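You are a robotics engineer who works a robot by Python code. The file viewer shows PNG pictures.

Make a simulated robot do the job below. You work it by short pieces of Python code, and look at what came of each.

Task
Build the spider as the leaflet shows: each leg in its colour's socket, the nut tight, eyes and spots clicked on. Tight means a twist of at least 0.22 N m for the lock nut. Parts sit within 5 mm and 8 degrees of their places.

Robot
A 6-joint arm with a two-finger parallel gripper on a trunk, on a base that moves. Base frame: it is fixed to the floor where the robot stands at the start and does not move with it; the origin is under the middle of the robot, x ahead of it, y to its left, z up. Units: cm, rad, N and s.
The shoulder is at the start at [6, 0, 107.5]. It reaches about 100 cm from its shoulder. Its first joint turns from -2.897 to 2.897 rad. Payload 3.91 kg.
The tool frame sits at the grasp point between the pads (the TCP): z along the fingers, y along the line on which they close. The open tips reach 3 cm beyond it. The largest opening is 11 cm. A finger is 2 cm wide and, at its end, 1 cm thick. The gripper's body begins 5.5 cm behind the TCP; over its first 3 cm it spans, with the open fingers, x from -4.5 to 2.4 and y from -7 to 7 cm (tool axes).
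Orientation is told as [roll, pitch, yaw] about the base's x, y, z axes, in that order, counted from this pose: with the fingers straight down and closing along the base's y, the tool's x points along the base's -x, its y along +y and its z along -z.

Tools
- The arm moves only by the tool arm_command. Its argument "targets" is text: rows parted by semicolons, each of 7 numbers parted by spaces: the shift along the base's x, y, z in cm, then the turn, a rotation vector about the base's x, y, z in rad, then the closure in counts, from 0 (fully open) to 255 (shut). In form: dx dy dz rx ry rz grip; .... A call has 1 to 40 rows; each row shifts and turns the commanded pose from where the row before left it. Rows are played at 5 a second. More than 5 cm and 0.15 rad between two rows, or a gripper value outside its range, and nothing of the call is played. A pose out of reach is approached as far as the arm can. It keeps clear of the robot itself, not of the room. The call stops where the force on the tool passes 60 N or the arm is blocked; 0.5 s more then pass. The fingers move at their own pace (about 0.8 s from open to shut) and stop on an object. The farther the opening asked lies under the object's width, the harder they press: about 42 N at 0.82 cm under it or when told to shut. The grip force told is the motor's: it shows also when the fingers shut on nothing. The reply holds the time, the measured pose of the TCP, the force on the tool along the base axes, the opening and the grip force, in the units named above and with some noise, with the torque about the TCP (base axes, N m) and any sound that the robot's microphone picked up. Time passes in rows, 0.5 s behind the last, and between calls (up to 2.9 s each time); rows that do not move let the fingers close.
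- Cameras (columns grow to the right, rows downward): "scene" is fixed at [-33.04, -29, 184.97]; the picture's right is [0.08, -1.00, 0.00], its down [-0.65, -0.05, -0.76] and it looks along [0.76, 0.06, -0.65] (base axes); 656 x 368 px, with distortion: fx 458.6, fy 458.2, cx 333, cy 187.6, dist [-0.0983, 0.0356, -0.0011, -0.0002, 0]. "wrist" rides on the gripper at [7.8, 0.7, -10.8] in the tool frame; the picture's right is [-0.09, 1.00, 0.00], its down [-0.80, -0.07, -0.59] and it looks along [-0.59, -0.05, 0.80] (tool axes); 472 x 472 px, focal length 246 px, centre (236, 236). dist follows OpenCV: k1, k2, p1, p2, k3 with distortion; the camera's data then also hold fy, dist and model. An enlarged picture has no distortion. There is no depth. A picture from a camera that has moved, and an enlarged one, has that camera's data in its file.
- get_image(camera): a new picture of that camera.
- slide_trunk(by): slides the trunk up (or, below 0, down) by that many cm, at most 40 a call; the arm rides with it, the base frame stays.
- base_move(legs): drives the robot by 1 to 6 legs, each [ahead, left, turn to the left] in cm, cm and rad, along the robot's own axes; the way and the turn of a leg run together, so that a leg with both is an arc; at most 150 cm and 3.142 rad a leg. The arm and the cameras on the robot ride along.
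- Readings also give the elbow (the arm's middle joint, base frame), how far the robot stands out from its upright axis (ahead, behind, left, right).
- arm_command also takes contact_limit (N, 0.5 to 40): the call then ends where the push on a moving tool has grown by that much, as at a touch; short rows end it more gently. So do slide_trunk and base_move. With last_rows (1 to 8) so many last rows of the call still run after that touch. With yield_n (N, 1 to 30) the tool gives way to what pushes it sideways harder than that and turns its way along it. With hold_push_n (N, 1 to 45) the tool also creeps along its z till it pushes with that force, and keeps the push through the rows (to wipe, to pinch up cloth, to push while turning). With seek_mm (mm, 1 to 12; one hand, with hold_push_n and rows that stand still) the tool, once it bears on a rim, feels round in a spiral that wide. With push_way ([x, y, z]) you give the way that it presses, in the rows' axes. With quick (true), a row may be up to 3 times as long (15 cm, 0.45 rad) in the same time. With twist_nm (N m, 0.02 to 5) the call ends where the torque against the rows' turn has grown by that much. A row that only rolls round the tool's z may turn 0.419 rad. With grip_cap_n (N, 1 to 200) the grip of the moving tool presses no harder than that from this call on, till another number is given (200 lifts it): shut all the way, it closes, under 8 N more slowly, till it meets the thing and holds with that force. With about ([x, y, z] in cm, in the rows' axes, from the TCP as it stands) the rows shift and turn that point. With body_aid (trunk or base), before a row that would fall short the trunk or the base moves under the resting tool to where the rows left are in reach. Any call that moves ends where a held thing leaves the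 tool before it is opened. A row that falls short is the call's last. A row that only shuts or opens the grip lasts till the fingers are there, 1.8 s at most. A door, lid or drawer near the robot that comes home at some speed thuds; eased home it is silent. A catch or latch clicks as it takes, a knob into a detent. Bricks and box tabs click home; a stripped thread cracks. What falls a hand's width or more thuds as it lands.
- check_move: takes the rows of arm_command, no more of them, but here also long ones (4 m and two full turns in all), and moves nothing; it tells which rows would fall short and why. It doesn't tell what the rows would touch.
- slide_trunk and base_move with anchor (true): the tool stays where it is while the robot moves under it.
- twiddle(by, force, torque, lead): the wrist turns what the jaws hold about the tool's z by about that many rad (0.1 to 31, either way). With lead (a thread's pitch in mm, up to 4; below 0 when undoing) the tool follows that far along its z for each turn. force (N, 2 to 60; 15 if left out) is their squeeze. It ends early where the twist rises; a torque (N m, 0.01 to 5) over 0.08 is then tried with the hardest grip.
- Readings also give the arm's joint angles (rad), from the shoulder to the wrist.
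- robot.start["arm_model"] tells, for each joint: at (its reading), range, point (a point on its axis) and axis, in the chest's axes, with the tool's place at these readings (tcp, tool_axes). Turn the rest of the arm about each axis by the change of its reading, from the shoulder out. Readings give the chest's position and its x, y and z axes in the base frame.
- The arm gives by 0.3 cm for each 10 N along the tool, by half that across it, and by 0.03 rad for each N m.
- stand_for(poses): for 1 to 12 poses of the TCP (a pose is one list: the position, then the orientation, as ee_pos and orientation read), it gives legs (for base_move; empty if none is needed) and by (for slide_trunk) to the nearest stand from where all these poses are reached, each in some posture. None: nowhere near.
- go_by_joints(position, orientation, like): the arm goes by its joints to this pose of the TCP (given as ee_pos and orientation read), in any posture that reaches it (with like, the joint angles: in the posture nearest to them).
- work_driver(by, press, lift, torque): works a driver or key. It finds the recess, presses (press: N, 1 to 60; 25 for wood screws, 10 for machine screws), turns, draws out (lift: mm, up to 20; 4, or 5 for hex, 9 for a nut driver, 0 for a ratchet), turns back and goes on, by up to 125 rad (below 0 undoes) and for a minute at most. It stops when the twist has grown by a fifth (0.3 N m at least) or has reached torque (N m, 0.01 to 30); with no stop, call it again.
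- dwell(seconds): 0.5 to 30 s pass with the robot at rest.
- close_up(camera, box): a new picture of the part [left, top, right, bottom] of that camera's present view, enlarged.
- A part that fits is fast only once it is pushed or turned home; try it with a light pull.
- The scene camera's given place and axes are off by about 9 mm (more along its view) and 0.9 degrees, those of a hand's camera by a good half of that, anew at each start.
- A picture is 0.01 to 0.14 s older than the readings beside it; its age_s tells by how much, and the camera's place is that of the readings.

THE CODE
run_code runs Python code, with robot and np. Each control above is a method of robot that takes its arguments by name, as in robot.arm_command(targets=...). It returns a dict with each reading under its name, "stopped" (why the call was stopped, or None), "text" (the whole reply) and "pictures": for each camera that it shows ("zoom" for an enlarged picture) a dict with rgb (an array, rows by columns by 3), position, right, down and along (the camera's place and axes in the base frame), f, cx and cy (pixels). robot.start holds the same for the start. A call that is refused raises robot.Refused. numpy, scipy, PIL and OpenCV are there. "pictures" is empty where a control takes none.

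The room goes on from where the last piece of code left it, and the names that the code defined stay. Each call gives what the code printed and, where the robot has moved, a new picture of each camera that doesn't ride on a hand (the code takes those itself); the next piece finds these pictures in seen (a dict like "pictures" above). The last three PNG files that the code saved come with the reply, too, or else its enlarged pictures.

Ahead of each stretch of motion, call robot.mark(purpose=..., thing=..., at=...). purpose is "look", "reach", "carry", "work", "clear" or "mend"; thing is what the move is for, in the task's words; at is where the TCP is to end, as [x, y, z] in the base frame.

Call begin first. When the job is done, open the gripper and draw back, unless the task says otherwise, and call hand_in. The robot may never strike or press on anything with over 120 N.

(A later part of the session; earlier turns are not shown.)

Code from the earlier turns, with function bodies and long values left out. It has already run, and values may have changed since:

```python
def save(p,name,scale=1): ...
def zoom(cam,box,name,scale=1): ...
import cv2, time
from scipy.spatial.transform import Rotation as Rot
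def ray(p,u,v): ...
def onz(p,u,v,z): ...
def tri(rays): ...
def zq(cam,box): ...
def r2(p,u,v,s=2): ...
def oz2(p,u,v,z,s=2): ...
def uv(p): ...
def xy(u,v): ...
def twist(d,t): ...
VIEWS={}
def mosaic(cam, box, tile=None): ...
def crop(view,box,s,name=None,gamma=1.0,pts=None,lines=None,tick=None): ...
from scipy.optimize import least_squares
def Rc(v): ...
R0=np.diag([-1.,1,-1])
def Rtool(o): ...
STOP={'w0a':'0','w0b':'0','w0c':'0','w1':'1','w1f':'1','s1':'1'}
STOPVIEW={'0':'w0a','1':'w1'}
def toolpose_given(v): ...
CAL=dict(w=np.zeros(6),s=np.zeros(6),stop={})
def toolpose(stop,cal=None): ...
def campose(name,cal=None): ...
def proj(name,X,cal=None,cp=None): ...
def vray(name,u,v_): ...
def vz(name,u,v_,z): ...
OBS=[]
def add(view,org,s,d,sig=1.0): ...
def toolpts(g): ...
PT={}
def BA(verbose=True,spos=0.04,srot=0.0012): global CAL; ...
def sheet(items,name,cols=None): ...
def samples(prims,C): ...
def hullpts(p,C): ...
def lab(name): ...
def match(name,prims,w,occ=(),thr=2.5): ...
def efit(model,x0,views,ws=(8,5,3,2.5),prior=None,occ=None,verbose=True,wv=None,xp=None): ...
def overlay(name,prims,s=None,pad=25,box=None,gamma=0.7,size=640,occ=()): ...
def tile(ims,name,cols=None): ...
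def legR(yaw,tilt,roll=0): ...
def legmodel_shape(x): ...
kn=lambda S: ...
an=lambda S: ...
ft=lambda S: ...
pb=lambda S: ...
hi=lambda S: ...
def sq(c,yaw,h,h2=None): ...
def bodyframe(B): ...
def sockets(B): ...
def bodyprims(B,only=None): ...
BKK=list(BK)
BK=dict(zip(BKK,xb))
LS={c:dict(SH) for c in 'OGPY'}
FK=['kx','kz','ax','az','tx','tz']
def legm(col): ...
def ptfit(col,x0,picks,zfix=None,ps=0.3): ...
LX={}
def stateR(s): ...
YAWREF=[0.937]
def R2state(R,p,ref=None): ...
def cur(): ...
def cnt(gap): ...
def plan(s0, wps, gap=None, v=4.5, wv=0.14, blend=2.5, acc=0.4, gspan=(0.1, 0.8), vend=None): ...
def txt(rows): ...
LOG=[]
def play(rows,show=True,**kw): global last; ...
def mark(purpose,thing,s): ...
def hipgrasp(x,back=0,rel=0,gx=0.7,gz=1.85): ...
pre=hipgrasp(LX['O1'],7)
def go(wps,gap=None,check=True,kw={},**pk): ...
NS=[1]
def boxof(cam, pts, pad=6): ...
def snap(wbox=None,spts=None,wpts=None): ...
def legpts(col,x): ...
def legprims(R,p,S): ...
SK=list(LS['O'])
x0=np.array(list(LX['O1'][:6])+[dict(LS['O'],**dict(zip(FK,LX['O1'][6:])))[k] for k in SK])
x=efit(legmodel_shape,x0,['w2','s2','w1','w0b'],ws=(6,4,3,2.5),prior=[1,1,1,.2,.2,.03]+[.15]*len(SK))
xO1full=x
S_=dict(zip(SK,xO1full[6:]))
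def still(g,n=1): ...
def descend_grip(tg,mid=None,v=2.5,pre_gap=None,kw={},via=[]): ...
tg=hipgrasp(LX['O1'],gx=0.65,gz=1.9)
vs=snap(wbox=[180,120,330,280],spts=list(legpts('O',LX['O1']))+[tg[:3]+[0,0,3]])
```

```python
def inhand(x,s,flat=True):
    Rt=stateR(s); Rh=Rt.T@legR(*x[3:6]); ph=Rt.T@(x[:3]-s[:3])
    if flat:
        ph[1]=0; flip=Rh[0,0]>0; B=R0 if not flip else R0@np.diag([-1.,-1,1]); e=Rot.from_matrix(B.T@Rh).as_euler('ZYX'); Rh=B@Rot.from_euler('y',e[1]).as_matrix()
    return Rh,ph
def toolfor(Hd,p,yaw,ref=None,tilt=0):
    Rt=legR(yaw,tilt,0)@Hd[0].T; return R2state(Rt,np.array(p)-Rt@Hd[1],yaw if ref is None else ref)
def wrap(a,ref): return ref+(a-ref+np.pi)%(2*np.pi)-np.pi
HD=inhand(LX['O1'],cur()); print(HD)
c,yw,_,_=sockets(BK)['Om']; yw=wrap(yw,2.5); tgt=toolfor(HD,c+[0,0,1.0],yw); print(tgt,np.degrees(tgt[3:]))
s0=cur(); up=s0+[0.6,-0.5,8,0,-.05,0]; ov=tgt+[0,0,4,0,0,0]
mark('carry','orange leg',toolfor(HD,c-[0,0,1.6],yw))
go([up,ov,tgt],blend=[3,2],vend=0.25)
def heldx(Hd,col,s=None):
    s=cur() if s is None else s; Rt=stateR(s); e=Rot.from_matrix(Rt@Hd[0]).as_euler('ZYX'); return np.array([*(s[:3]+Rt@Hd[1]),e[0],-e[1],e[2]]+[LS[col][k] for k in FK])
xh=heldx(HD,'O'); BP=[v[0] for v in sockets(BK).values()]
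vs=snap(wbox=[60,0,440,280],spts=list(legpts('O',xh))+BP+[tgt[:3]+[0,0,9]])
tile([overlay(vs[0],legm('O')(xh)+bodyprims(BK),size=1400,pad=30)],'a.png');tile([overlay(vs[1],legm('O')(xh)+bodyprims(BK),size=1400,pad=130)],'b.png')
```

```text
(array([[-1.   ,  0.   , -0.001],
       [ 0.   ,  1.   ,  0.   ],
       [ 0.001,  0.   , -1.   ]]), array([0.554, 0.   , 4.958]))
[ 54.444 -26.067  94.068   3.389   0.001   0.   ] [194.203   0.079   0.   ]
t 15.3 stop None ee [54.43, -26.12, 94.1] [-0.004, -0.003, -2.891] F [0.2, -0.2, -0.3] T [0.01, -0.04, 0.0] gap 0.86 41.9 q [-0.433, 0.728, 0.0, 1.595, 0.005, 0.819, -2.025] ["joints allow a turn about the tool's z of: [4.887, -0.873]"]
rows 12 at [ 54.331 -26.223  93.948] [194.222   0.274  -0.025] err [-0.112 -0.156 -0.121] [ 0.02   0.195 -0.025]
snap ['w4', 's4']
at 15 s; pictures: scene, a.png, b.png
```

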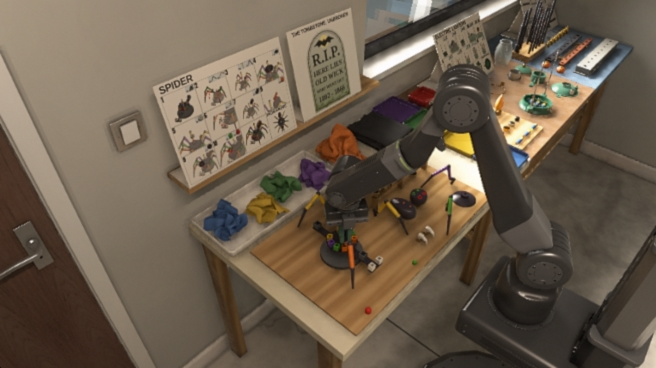

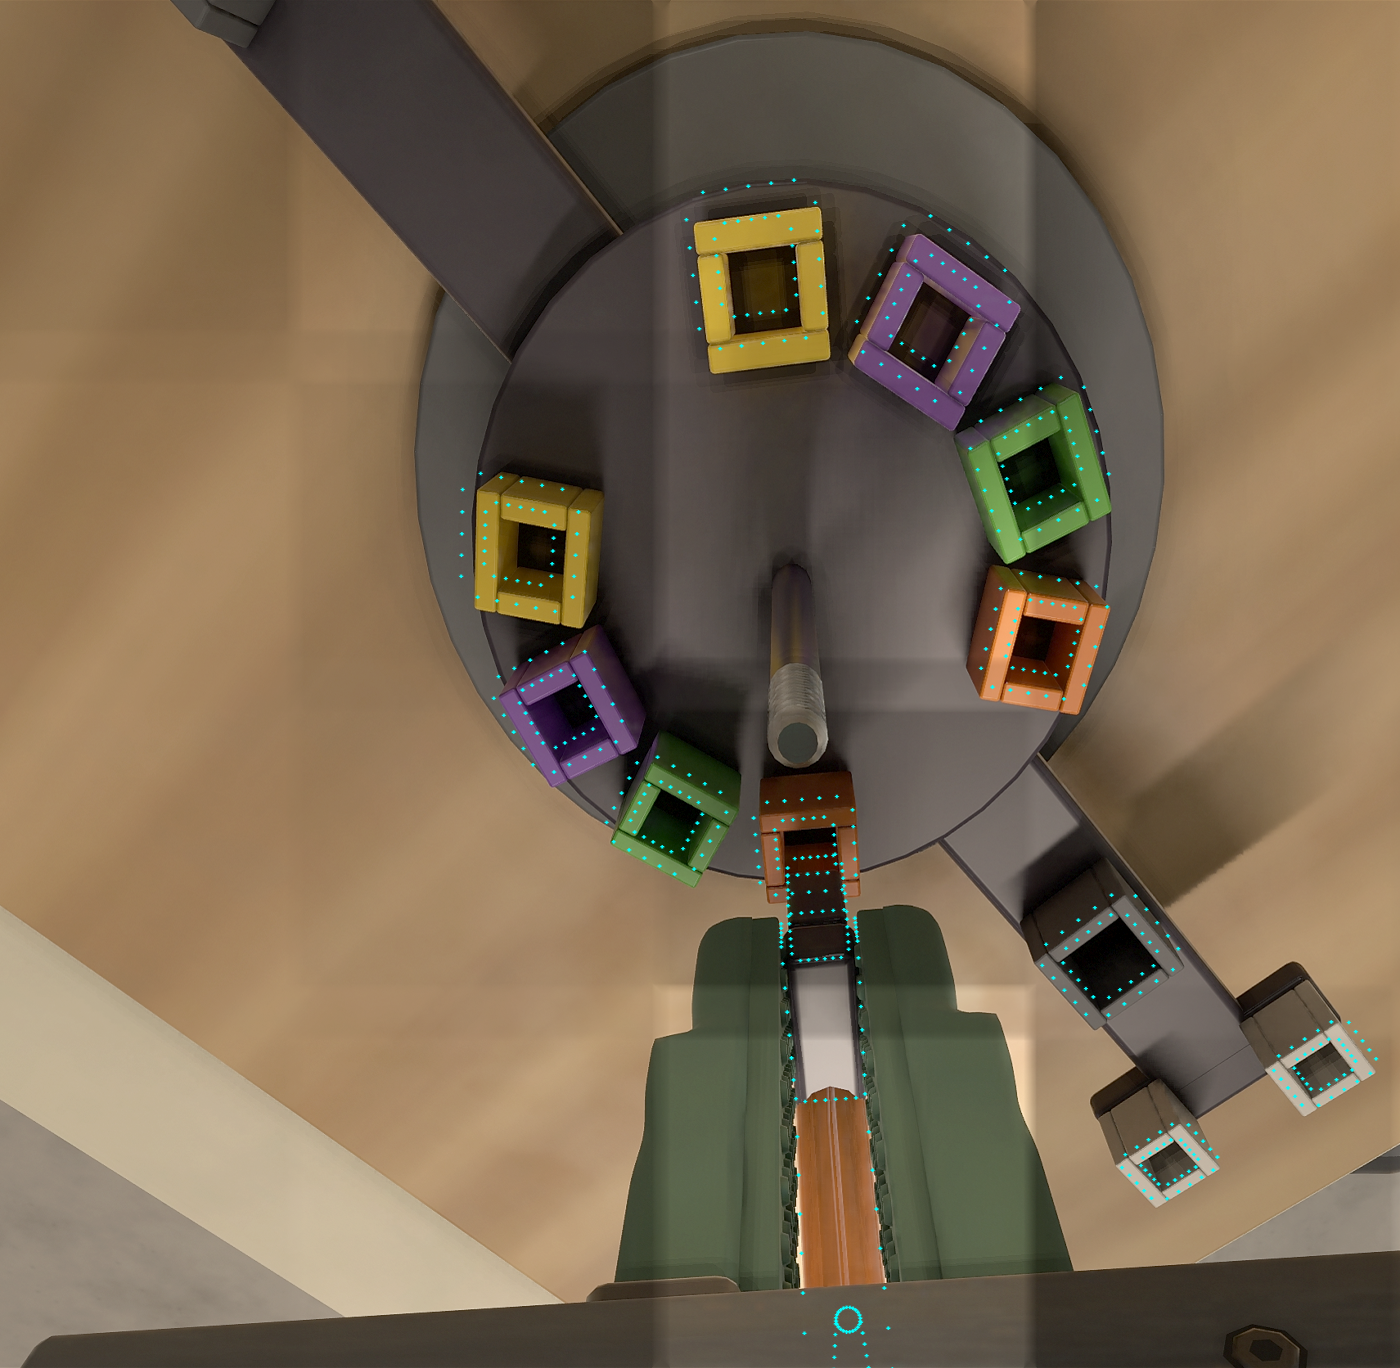

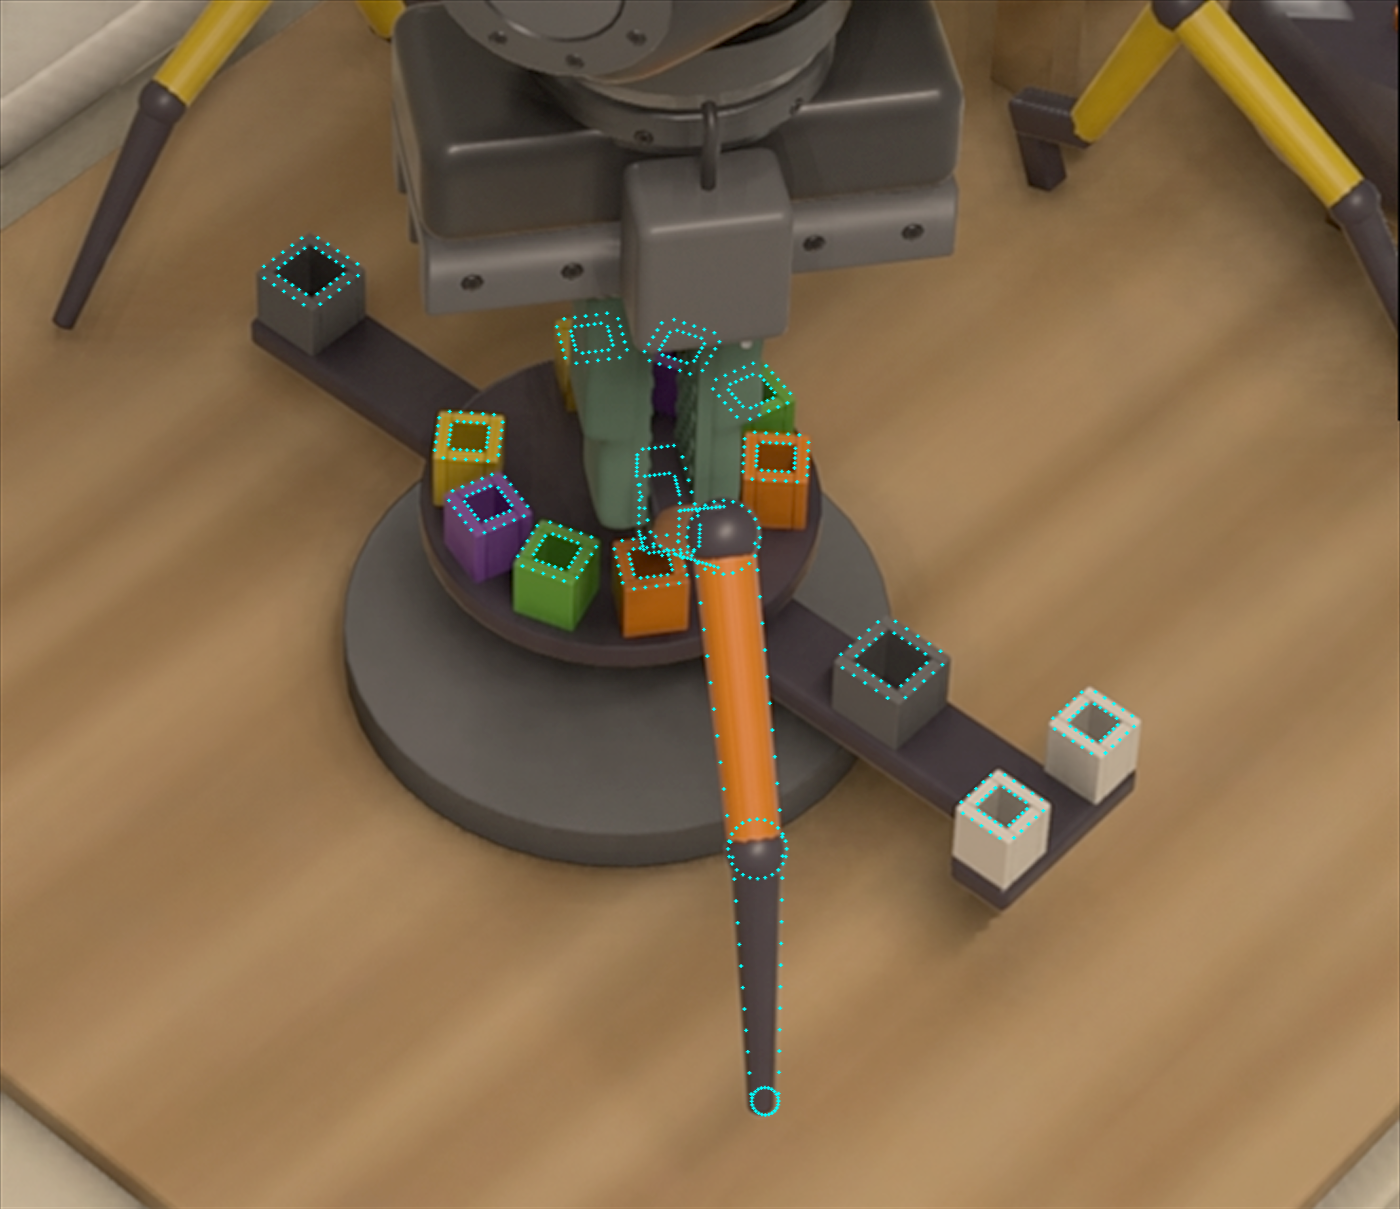

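```python
def gradimg(name):
    L=lab(name).astype(np.float32); L=cv2.GaussianBlur(L,(0,0),1.5); return cv2.Sobel(L,-1,1,0)/8,cv2.Sobel(L,-1,0,1)/8
def fingerprims(R,p,gap):
    pr=[]
    for s in(-1,1):
        pr+=[('box',p+R@[0,s*(gap/2+.56),1.9],R,np.array([1.05,.6,1.15])),('box',p+R@[0,s*(gap/2+.85),-2.4],R,np.array([1.05,.9,3.2]))]
    return pr
def handprims(R,p,gap): return fingerprims(R,p,gap)+[('box',p+R@[0,0,-8.5],R,np.array([2.35,6.2,3.1]))]
def coarse(name,prims,occ=(),rng=0.3,G=None):
    # best shift of the model in the horizontal plane, by edge score
    cp=campose(name); X,T,M,I=samples(prims,cp[1]); gx,gy=G or gradimg(name); Hh,W=gx.shape[:2]
    q=proj(name,X,cp=cp); t=proj(name,X+.01*T,cp=cp)-q; t/=np.linalg.norm(t,axis=1)[:,None]+1e-12; n=np.stack([-t[:,1],t[:,0]],1)
    M=M&(q[:,0]>30)&(q[:,0]<W-30)&(q[:,1]>30)&(q[:,1]<Hh-30)&(((X-cp[1])@cp[0][:,2])>1)
    for p in occ:
        h=hullpts(p,cp[1])
        if h is None or ((h-cp[1])@cp[0][:,2]).min()<0.3: continue
        hq=cv2.convexHull(proj(name,h,cp=cp).astype(np.float32))
        for k in np.where(M)[0]:
            if cv2.pointPolygonTest(hq,(float(q[k,0]),float(q[k,1])),False)>=0: M[k]=False
    X=X[M];n=n[M];best=(-1,None)
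    for dz in np.arange(-rng,rng+.01,0.1):
      for dx in np.arange(-rng,rng+.01,0.03):
        for dy in np.arange(-rng,rng+.01,0.03):
            q=proj(name,X+[dx,dy,dz],cp=cp); i=np.clip(q[:,1].astype(int),0,Hh-1); j=np.clip(q[:,0].astype(int),0,W-1)
            sc=np.minimum(np.linalg.norm(gx[i,j]*n[:,:1]+gy[i,j]*n[:,1:],axis=1),5).mean()
            if sc>best[0]: best=(sc,np.array([dx,dy,dz]))
    return best
def pnp(name,prims,occ=(),rng=0.3,ws=(8,5,4,3),srot=0.002,spos=0.1,init=True):
    k=STOP[name]
    if init:
        CAL['stop'][k]=np.zeros(6); sc,d=coarse(name,prims,occ,rng); CAL['stop'][k]=np.array([0,0,0,*(-d)])
    for w in ws:
        idx,q,n,wt=match(name,prims,w,occ); X=samples(prims,campose(name)[1])[0][idx]
        def f(e):
            cal=dict(CAL,stop={k:e}); return np.concatenate([np.sum((proj(name,X,cal)-q)*n,1)*wt,2*e/([srot]*3+[spos]*3)])
        s=least_squares(f,CAL['stop'][k],loss='cauchy',f_scale=max(1,w/3),x_scale='jac'); CAL['stop'][k]=s.x
    print('  pnp',name,'n',len(idx),'med',round(float(np.median(np.abs(s.fun[:-6]))),2),'rot',s.x[:3]*1000,'pos',s.x[3:])
def sockobs(name,keys,occ=(),sig=1.0):
    for k in keys:
        c,yw,hi,ho=sockets(BK)[k]; m=lambda x:[('poly',sq(c+[x[0],x[1],0],yw,hi)),('poly',sq(c+[x[0],x[1],0],yw,ho))]
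        if len(match(name,m([0,0]),4,occ)[0])<25: continue
        x=efit(m,[0,0],[name],ws=(5,3,3),occ={name:occ},verbose=False); q=proj(name,c+[x[0],x[1],0])
        add(name,(0,0),1,{dict(H='Hs',A='As').get(k,k):q},sig)
R_,p_=toolpose('4'); occ4=handprims(R_,p_,.9)+legm('O')(xh)+[('cone',np.array([58.35,-25.08,86.5]),PT['bolt'],.35,.35)]
pnp('w4',bodyprims(BK),occ4)
tile([overlay('w4',bodyprims(BK),size=1400,pad=30)],'a.png')
R_,p_=toolpose('2'); pnp('w2',bodyprims(BK,['A']),(),rng=0.2)
tile([overlay('w2',bodyprims(BK,['A']),size=600,pad=30)],'b.png')
```

```text
pnp w4 n 431 med 0.46 rot [ 1.845 -2.07   1.544] pos [0.222 0.106 0.222]
  pnp w2 n 40 med 0.38 rot [-0.138  0.087 -0.068] pos [ 0.159 -0.153  0.144]
at 15 s; pictures: a.png, b.png
```

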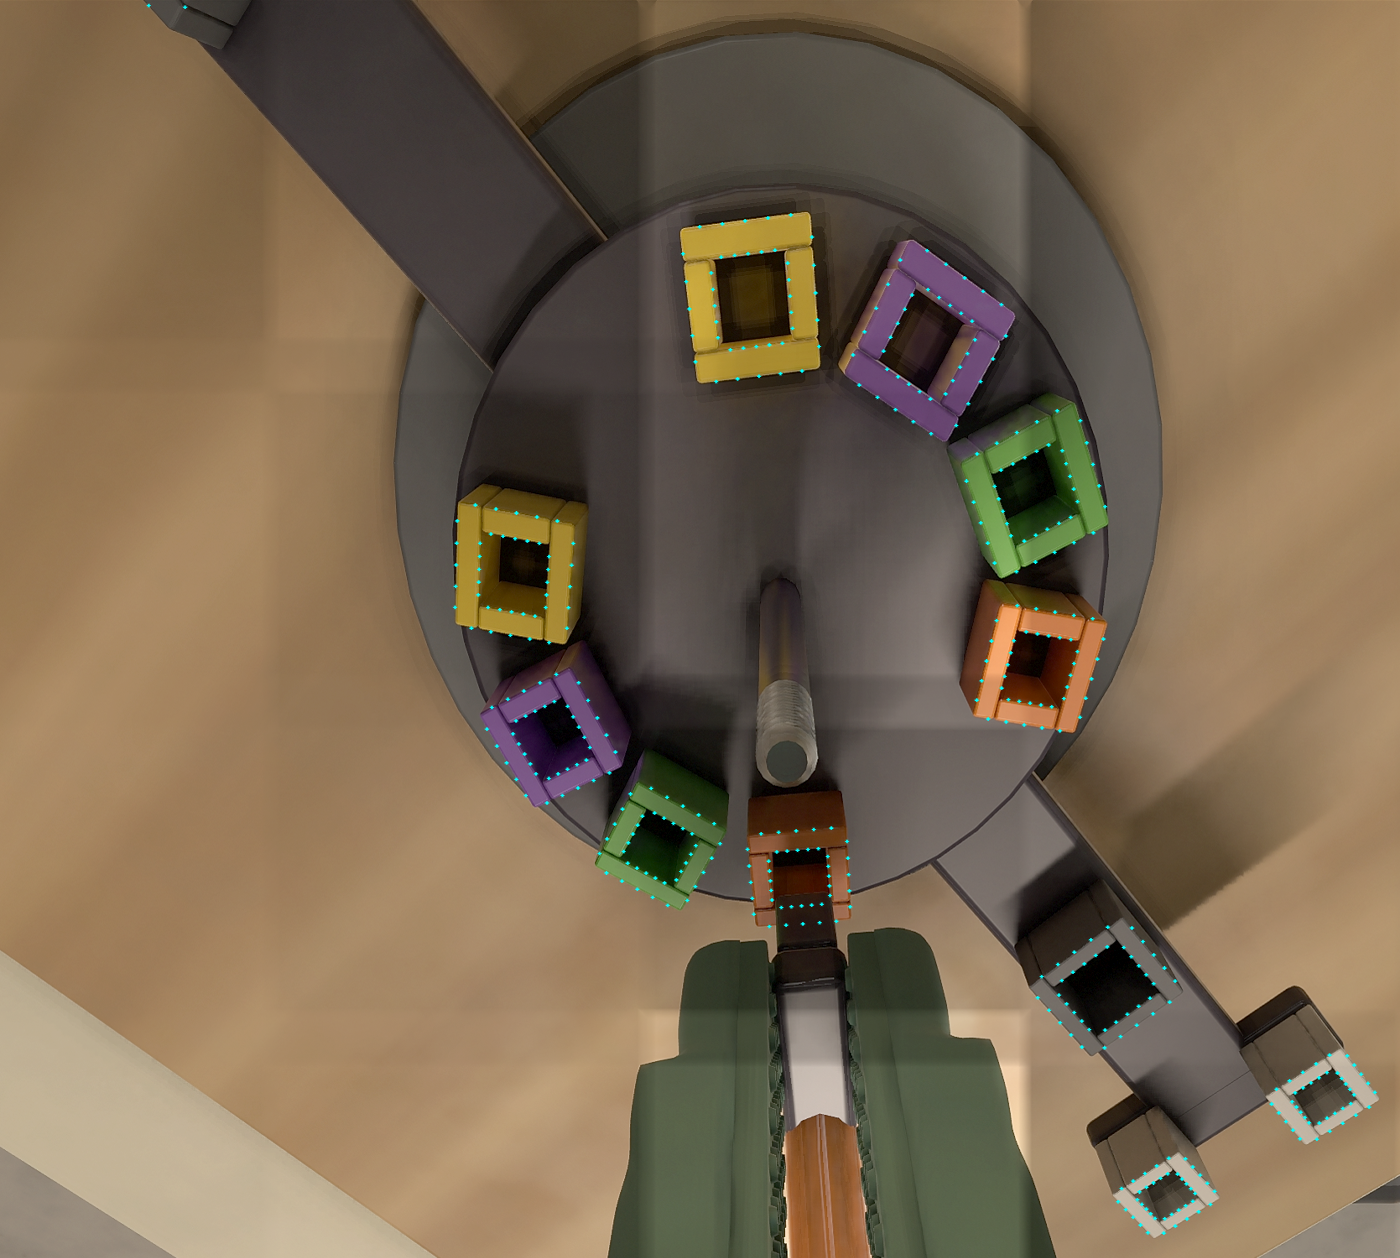

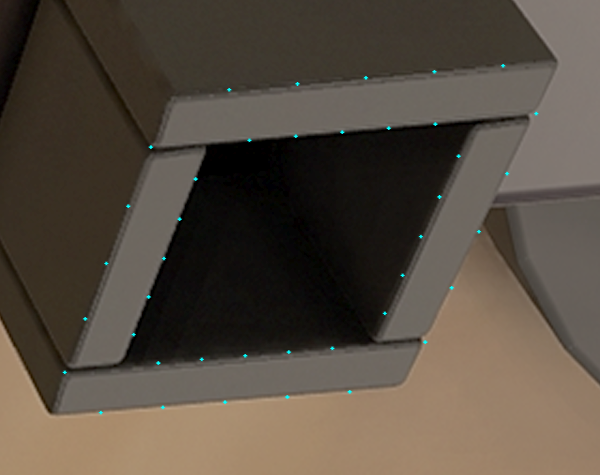

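```python
sockobs('w4',list(sockets(BK)),occ4,0.8); sockobs('w2',['A'],(),0.8); sockobs('w1',list(sockets(BK)),(),0.5); sockobs('s1',list(sockets(BK)),(),0.3); sockobs('w0a',['A','Ym','Yp'],(),0.5)
def scr(R,p): return np.array([p+R@[sx*2.21,y,-6.21] for sx in(1,-1) for y in(-4.56,-2.51,2.51,4.56)])
ims=[]
for k in '234':
    R_,p_=toolpose(k); q=proj('s'+k,scr(R_,p_)); print(k,q[4:])
q=proj('w4',PT['bolt']); print(q)
ims=[crop('w4',[q[0]-100,q[1]-100,q[0]+100,q[1]+100],3,pts=[q])]
R_,p_=toolpose('4'); q=proj('s4',scr(R_,p_))[4:]; b4=[int(q[:,0].min()-20),int(q[:,1].min()-20),int(q[:,0].max()+20),int(q[:,1].max()+20)]; crop('s4',b4,5,'b.png',0.6,pts=q); print(b4)
R_,p_=toolpose('3'); q=proj('s3',scr(R_,p_))[4:]; b3=[int(q[:,0].min()-20),int(q[:,1].min()-20),int(q[:,0].max()+20),int(q[:,1].max()+20)]; crop('s3',b3,5,'c.png',0.6,pts=q); print(b3)
tile(ims,'a.png')
```

```text
2 [[381.963  36.825]
 [410.634  54.466]
 [482.754  98.839]
 [513.012 117.457]]
3 [[361.535 -37.065]
 [389.297 -18.773]
 [459.084  27.209]
 [488.345  46.489]]
4 [[224.013 130.978]
 [270.82  125.609]
 [384.523 112.566]
 [430.585 107.283]]
[1074.066  912.216]
[204, 87, 450, 150]
[341, -57, 508, 66]
at 15 s; pictures: b.png, c.png, a.png
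```

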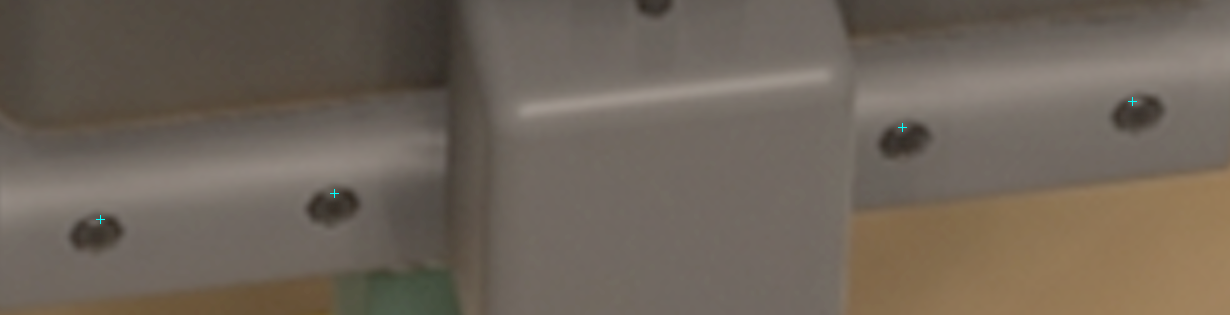

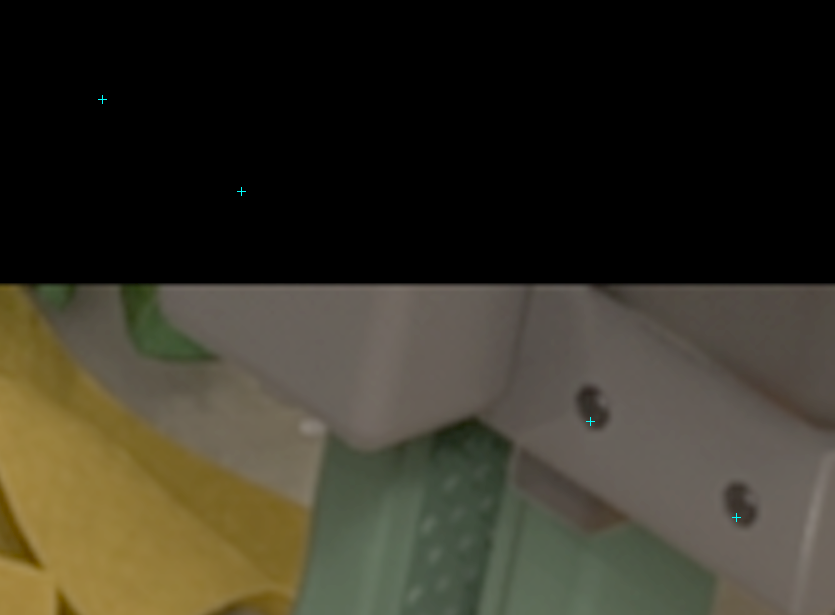

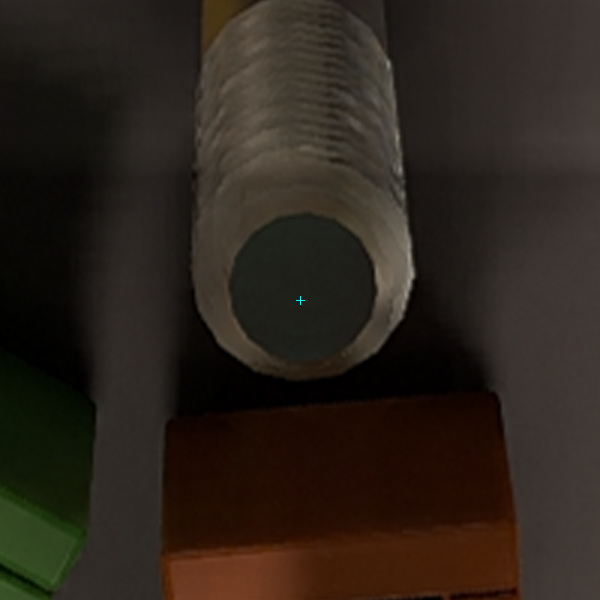

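```python
add('s4',(204,87),5,{'T:b1':(96,232),'T:b2':(332,205),'T:b3':(904,139),'T:b4':(1137,113)},0.4)
add('s3',(341,-57),5,{'T:b3':(592,408),'T:b4':(740,504)},0.5)
add('w4',(974,812),3,{'bolt':(303,287)},0.7)
def sphobs(view,key,X,r,occ=(),sig=0.7,ws=(10,6,4,3)):
    Rc_,pc=campose(view); d=(X-pc)/np.linalg.norm(X-pc); e1=np.cross(d,Rc_[:,1]); e1/=np.linalg.norm(e1); e2=np.cross(d,e1)
    m=lambda x:[('sph',X+x[0]*e1+x[1]*e2,x[2])]+list(occ)
    x=np.array([0,0,r])
    for w in ws:
        idx,q,n,wt=match(view,m(x),w*(1 if view[0]=='w' else .5)); k=idx<24; idx,q,n,wt=idx[k],q[k],n[k],wt[k]; C=campose(view)
        if len(idx)<8: return
        x=least_squares(lambda x:np.concatenate([np.sum((proj(view,samples(m(x)[:1],C[1])[0][idx],cp=C)-q)*n,1)*wt,[(x[2]-r)/.01]]),x,loss='cauchy').x
    add(view,(0,0),1,{key:proj(view,m(x)[0][1])},sig); return x
CAL['stop']['2']=np.zeros(6)
for n,vs in (('O1',['w2','s2','w0b']),('Y1',['w1','s1']),('Y2',['w1','s1']),('O2',['w1','sR','w0c'])):
    pr=legm(n[0])(LX[n])
    for v in vs:
        for nm,i in(('knee',3),('ank',5)):
            if (n,v,nm) in(('O1','w2','ank'),('O1','w0b','knee'),('Y1','w1','knee')): continue
            print(n,v,nm,sphobs(v,n+nm,pr[i][1],pr[i][2],[pr[i-1],pr[i+1]],0.8 if v[0]=='w' else 0.4))
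def BA(verbose=True,spos=0.09,srot=0.002):
    global CAL
    def toolpts(g):
        hw,zt,sx,y1,y2,sz=g; d={'T:Ln':[hw,-5.6,zt],'T:Lf':[-hw,-5.6,zt],'T:Rn':[hw,5.6,zt],'T:Rf':[-hw,5.6,zt]}
        for i,y in enumerate((-y2,-y1,y1,y2)): d['T:s%d'%(i+1)]=[sx,y,sz]; d['T:b%d'%(i+1)]=[-sx,y,sz]
        return d
    g0=[1,3,2.21,2.51,4.56,-6.21]; fixed=toolpts(g0); cnt_={}
    for o in OBS: cnt_[o[1]]=cnt_.get(o[1],0)+1
    names=[k for k in cnt_ if k not in fixed and cnt_[k]>1]; obs=[o for o in OBS if o[1] in names or o[1] in fixed]
    stops=sorted({STOP[o[0]] for o in obs if o[0] in STOP})
    for k in names:
        if k not in PT: PT[k]=tri([vray(o[0],o[2],o[3]) for o in obs if o[1]==k])[0]
    x0=np.concatenate([CAL['w'],CAL['s'],g0]+[CAL['stop'].get(s,np.zeros(6)) for s in stops]+[PT[k] for k in names])
    def un(x):
        cal=dict(w=x[:6],s=x[6:12],stop={s:x[18+6*i:24+6*i] for i,s in enumerate(stops)}); o=18+6*len(stops)
        pts={k:x[o+3*i:o+3*i+3] for i,k in enumerate(names)}; pts.update(toolpts(x[12:18])); return cal,pts
    e2={}
    for s in stops:
        v=VIEWS[STOPVIEW[s]]; rd=v.get('read',robot.start); R,p=toolpose_given(v)
        e2[s]=np.concatenate([Rot.from_matrix(Rtool(rd['orientation'])@R.T).as_rotvec(),np.array(rd['ee_pos'])-p])
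    LK=[c+s for c in 'OGPY' for s in 'pm']
    def f(x):
        cal,pts=un(x); cp={v:campose(v,cal) for v in {o[0] for o in obs}}; tp={s:toolpose(s,cal) for s in stops}; r=[]
        for v,k,u,w,sg in obs:
            X=np.array(pts[k])
            if k.startswith('T:'): R,p=tp[STOP[v]]; X=R@X+p
            r+=list((proj(v,X,cp=cp[v])-[u,w])/sg)
        r+=list(x[:6]/([.006]*3+[.35]*3))+list(x[6:12]/([.01]*3+[.6,.6,1.0]))+[(x[12]-1)/.1,(x[13]-3)/.08]
        for s in stops: r+=list(cal['stop'][s]/([srot]*3+[spos]*3))+list((cal['stop'][s]-e2[s])/([srot]*3+[spos]*3))
        Z=np.array([pts[k] for k in LK]); r+=list((Z[:,2]-Z[:,2].mean())/.01)+list((Z.mean(0)[:2]-pts['bolt'][:2])/.015)+[(pts['As'][2]-pts['Hs'][2])/.02,(pts['Fp'][2]-pts['Fm'][2])/.02]
        return np.array(r)
    s=least_squares(f,x0,loss='soft_l1',f_scale=2.0,x_scale='jac',max_nfev=30); cal,pts=un(s.x); CAL['w']=cal['w']; CAL['s']=cal['s']; CAL['stop'].update(cal['stop']); PT.update({k:np.array(v) for k,v in pts.items()})
    sd=np.sqrt(np.diag(np.linalg.pinv(s.jac.T@s.jac)))
    if verbose:
        print('cost',s.cost,'n',len(obs)); print('w',cal['w'][:3]*1000,cal['w'][3:],'sd',sd[:3]*1000,sd[3:6]); print('s',cal['s'][:3]*1000,cal['s'][3:],'sd',sd[6:9]*1000,sd[9:12]); print('tool',s.x[12:18],sd[12:18])
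        for k in stops: print(' stop',k,cal['stop'][k][:3]*1000,cal['stop'][k][3:],' ee',e2[k][:3]*1000,e2[k][3:])
        r=s.fun[:2*len(obs)].reshape(-1,2)
        for o,e in zip(obs,r):
            if np.abs(e).max()>2.5: print('  big',o[0],o[1],e*o[4])
    return {k:sd[18+6*len(stops)+3*i:][:3] for i,k in enumerate(names)}
SD=BA()
for k in SD: print(k,PT[k],SD[k])
```

```text
O1 w2 knee [ 0.001 -0.01   0.747]
O1 s2 knee [-0.007 -0.012  0.75 ]
O1 s2 ank None
O1 w0b ank None
Y1 w1 ank None
Y1 s1 knee [ 0.039 -0.028  0.749]
Y1 s1 ank None
Y2 w1 knee [-0.012  0.003  0.75 ]
Y2 w1 ank None
Y2 s1 knee [-0.002  0.005  0.749]
Y2 s1 ank None
O2 w1 knee [ 0.    -0.011  0.749]
O2 w1 ank None
O2 sR knee [-0.024  0.029  0.75 ]
O2 sR ank None
O2 w0c knee [-0.045  0.031  0.748]
O2 w0c ank None
cost 33.6690135694373 n 101
w [ 0.776  3.086 -2.582] [-0.032 -0.62  -0.669] sd [1.428 0.936 0.969] [0.024 0.016 0.078]
s [-0.94   4.898 -5.639] [ 0.185 -0.43   0.516] sd [1.245 1.281 1.137] [0.163 0.167 0.201]
tool [ 0.978  3.02   2.311  2.529  4.61  -6.398] [0.009 0.076 0.023 0.01  0.013 0.079]
 stop 0 [ 1.079  0.117 -0.336] [-0.044  0.076 -0.112]  ee [2.467 1.078 0.002] [-0.031  0.136 -0.202]
 stop 1 [-1.428  1.161  0.707] [-0.006 -0.004 -0.025]  ee [-3.31   0.299  1.115] [ 0.088  0.049 -0.03 ]
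 stop 2 [ 0.614  0.485 -1.18 ] [ 0.049 -0.024 -0.03 ]  ee [ 1.042  1.128 -2.47 ] [ 0.005 -0.05  -0.072]
 stop 3 [-0.336 -0.789 -0.355] [ 0.051  0.001 -0.026]  ee [-0.585 -1.478 -0.706] [ 0.142 -0.017 -0.019]
 stop 4 [0.825 0.041 0.744] [0.094 0.065 0.108]  ee [ 3.895 -0.853  2.357] [0.099 0.103 0.152]
  big sB Hs [ 0.2   -1.624]
bolt [ 58.319 -25.106  93.641] [0.04  0.036 0.087]
Fm [ 49.441 -33.972  87.112] [0.046 0.044 0.09 ]
Fp [ 51.98  -35.932  87.112] [0.046 0.045 0.09 ]
Hs [ 53.403 -31.46   87.095] [0.043 0.041 0.089]
As [ 64.309 -17.337  87.098] [0.041 0.036 0.088]
reye1 [ 38.357 -33.521  82.508] [0.064 0.059 0.125]
Y2ank [ 70.021 -42.316  85.691] [0.242 0.086 0.306]
O2ank [ 85.341 -36.306  86.289] [0.12  0.072 0.134]
G1knee [ 82.59  -30.548  92.781] [0.103 0.061 0.116]
ab1 [ 72.688 -45.296  88.563] [0.279 0.108 0.312]
ab2 [ 74.152 -43.329  88.605] [0.357 0.109 0.382]
ab3 [ 75.713 -41.38   88.546] [0.485 0.112 0.497]
O1foot [56.191 -0.003 81.193] [0.075 0.06  0.125]
Y1foot [ 67.828 -10.665  81.104] [0.142 0.074 0.187]
bcL [56.922  2.456 80.743] [0.084 0.068 0.133]
O1ank [58.97  -2.223 86.408] [0.104 0.056 0.141]
T:led [ 2.451  0.645 -8.816] [0.041 0.018 0.081]
Op [ 58.33  -28.618  88.104] [0.041 0.039 0.089]
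Om [ 54.909 -25.975  88.103] [0.04  0.037 0.089]
Gp [ 60.343 -27.975  88.106] [0.041 0.039 0.089]
Gm [ 55.025 -23.871  88.104] [0.039 0.036 0.089]
Pp [ 61.618 -26.29   88.104] [0.041 0.038 0.089]
Pm [ 56.329 -22.208  88.104] [0.039 0.036 0.089]
Yp [ 61.696 -24.179  88.105] [0.04  0.037 0.089]
Ym [ 58.352 -21.6    88.105] [0.039 0.036 0.089]
O1knee [63.576 -5.715 89.453] [0.045 0.043 0.089]
Y2knee [ 72.955 -37.763  89.549] [0.18  0.056 0.202]
O2knee [ 89.81  -39.814  89.428] [0.106 0.071 0.117]
at 15 s; pictures: none, as the robot has not moved
```

```python
def sockets(B):
    R,c=bodyframe(B); o={}
    for i,col in enumerate('OGPY'):
        for s,sd in((1,'p'),(-1,'m')):
            a=s*(B['a0']+i*B['da']); o[col+sd]=(c+R@np.array([np.cos(a),np.sin(a),0])*B['r'],B['yaw']+a,B['hi'],B['ho'])
    o['H']=(c+R@[B['hx'],0,B['hz']],B['yaw'],B['hhi'],B['hho']); o['A']=(c+R@[B['axx'],0,B['az']],B['yaw'],B['hhi'],B['hho'])
    o['Fp']=(c+R@[B['fx'],B['fy'],B['fz']],B['yaw'],B['fhi'],B['fho']); o['Fm']=(c+R@[B['fx'],-B['fy'],B['fz']],B['yaw'],B['fhi'],B['fho'])
    return o
BK.update(x=58.325,y=-25.1,z=88.104,tx=0,ty=0,r=3.51,hx=8.04,hz=-1.0,axx=-9.8,az=-1.0,fx=12.45,fz=-1.0,yaw=np.radians(-127.7))
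xb=efit(lambda x:bodyprims(dict(zip(BKK,x))),[BK[k] for k in BKK],['w1','s1','w4','w2'],ws=(5,4,3,2.5),prior=[.3,.3,.3,.05,.2,.05,.05]+[.15]*13+[1e-5,1e-5],occ={'w4':occ4})
BK=dict(zip(BKK,xb)); print({k:round(float(np.degrees(v) if k in('yaw','a0','da','tx','ty') else v),3) for k,v in BK.items()})
x0=np.array(list(LX['O1'][:6])+[LS['O'][k] for k in SK])
xs=efit(legmodel_shape,x0,['w2','s2','w1','w0b'],ws=(6,4,3,2.5),prior=[1,1,1,.2,.2,.01]+[.1]*len(SK))
print(xs[:3],np.degrees(xs[3:6]),{k:round(float(a),2) for k,a in zip(SK,xs[6:])})
LS['O'].update({k:xs[6+SK.index(k)] for k in FK})
def truestate(k): R,p=toolpose(k); return R2state(R,p)
def fitheld(col,k,Hd,views,extra_occ=(),gap=.9,free=False,ws=(8,5,3,2.5),sel=None):
    s=truestate(k); Rt=stateR(s); occ=handprims(Rt,s[:3],gap)+list(extra_occ)
    def HH(x): return Hd[0]@Rot.from_rotvec(x[3:6]).as_matrix(),Hd[1]+x[:3]
    def m(x):
        Hn=HH(x); pr=legprims(Rt@Hn[0],s[:3]+Rt@Hn[1],dict(LS[col],**{k_:LS[col][k_]+d for k_,d in zip(FK,x[6:])})); return pr
    oc={v:(occ if v[0]=='s' else occ[-1:]+list(extra_occ)) for v in views}
    x=efit(m,np.zeros(12),views,ws=ws,prior=[.15,.05,.15,.01,.03,.01]+[.1 if free else .01]*6,occ=oc)
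    print('  held d',x[:3],np.degrees(x[3:6]),'shape',x[6:]); return HH(x),m(x)
HD2,pr=fitheld('O','4',HD,['w4','s4'])
def pegoff(Hd,s,key):
    c,yw,_,_=sockets(BK)[key]; Rt=stateR(s); Rs=Rot.from_euler('z',yw).as_matrix()
    print('  peg in socket frame',Rs.T@(s[:3]+Rt@Hd[1]-c),'angles zyx',np.degrees(Rot.from_matrix(Rs.T@Rt@Hd[0]).as_euler('ZYX')))
pegoff(HD,truestate('4'),'Om'); pegoff(HD2,truestate('4'),'Om'); print(HD2[1])
tile([overlay('w4',pr[:3]+bodyprims(BK,['Om']),size=1100,box=[960,950,1240,1420],gamma=.5),overlay('s4',pr+bodyprims(BK,['Om']),size=1100,pad=40)],'a.png')
```

```text
fit {'w1': (480, 0.11), 's1': (478, 0.17), 'w4': (431, 0.32), 'w2': (55, 0.38)}
{'x': 58.309, 'y': -25.11, 'z': 88.107, 'yaw': -127.67, 'r': 3.51, 'a0': 38.021, 'da': 35.003, 'hi': 0.437, 'ho': 0.727, 'hx': 8.022, 'hz': -1.003, 'hhi': 0.639, 'hho': 0.92, 'axx': -9.821, 'az': -1.006, 'fx': 12.435, 'fy': 1.603, 'fz': -0.999, 'fhi': 0.438, 'fho': 0.722, 'tx': 0.0, 'ty': -0.0}
  fit {'w2': (75, 0.25), 's2': (122, 0.18), 'w1': (75, 0.21), 'w0b': (61, 0.64)}
[66.573 -8.021 81.031] [142.392  18.268  -0.028] {'pw': 0.39, 'pl': 1.74, 'h0': -0.37, 'h1': 2.08, 'hw': 0.49, 'hh': 0.89, 'fx': 1.94, 'fz': 2.34, 'fr': 0.64, 'kx': 6.23, 'kz': 6.81, 'kr': 0.76, 'ax': 10.61, 'az': 2.11, 'ar': 0.59, 'tx': 12.52, 'tz': -3.83, 'tr': 0.28, 't0': 0.51, 'f0': 0.47, 'f2': 0.53}
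  fit {'w4': (47, 0.76), 's4': (70, 0.19)}
  held d [ 0.138 -0.036  0.028] [-0.492  1.39   0.462] shape [-0.     0.     0.001  0.     0.21  -0.001]
  peg in socket frame [-0.018  0.05   0.989] angles zyx [-0.044 -0.186 -0.071]
  peg in socket frame [-0.156  0.015  0.961] angles zyx [ 0.411  1.207 -0.56 ]
[ 0.692 -0.036  4.985]
at 15 s; pictures: a.png
```

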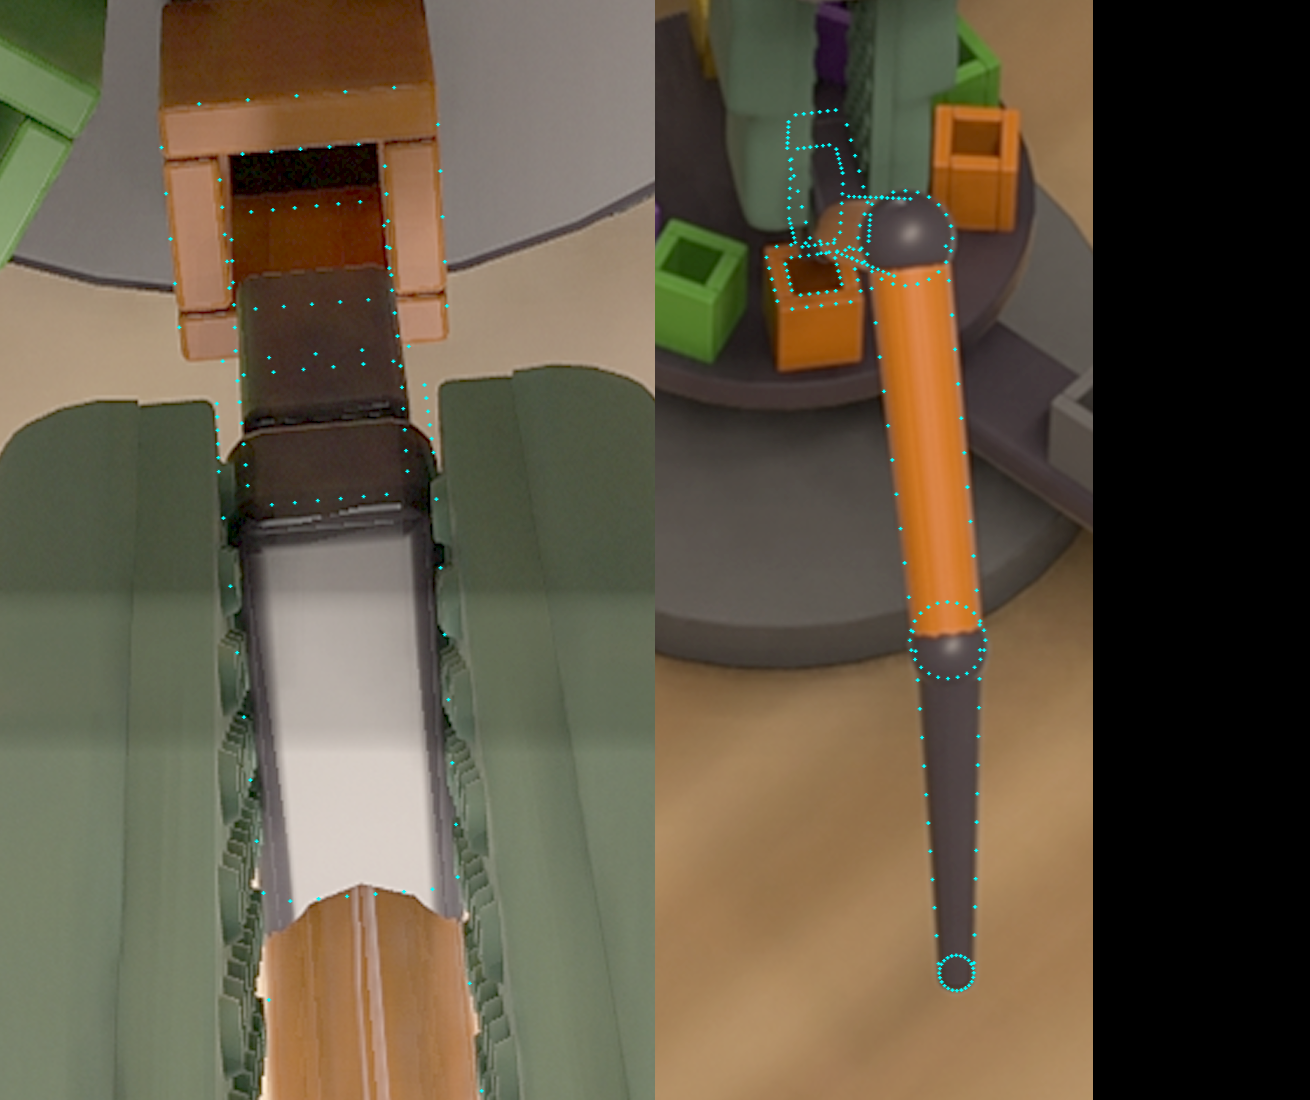

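```python
print(proj('w3',LX['O1'][:3]))
sheet([('w2',[1395,840,1505,1080],5,dict(gamma=.45)),('w3',[300,150,460,500],3.43,dict(gamma=.45)),('w4',[1020,1030,1180,1380],3.43,dict(gamma=.45))],'a.png')
q=proj('w1',LX['O1'][:3]); q2=proj('s2',LX['O1'][:3]); print(q,q2)
tile([overlay('w1',legmodel_shape(xs)[:2],size=800,pad=15,gamma=.5),overlay('s2',legmodel_shape(xs)[:2],size=800,pad=15,gamma=.5)],'b.png')
```

```text
[376.641 366.35 ]
[1433.824 1495.758] [423.728 371.433]
at 15 s; pictures: a.png, b.png
```

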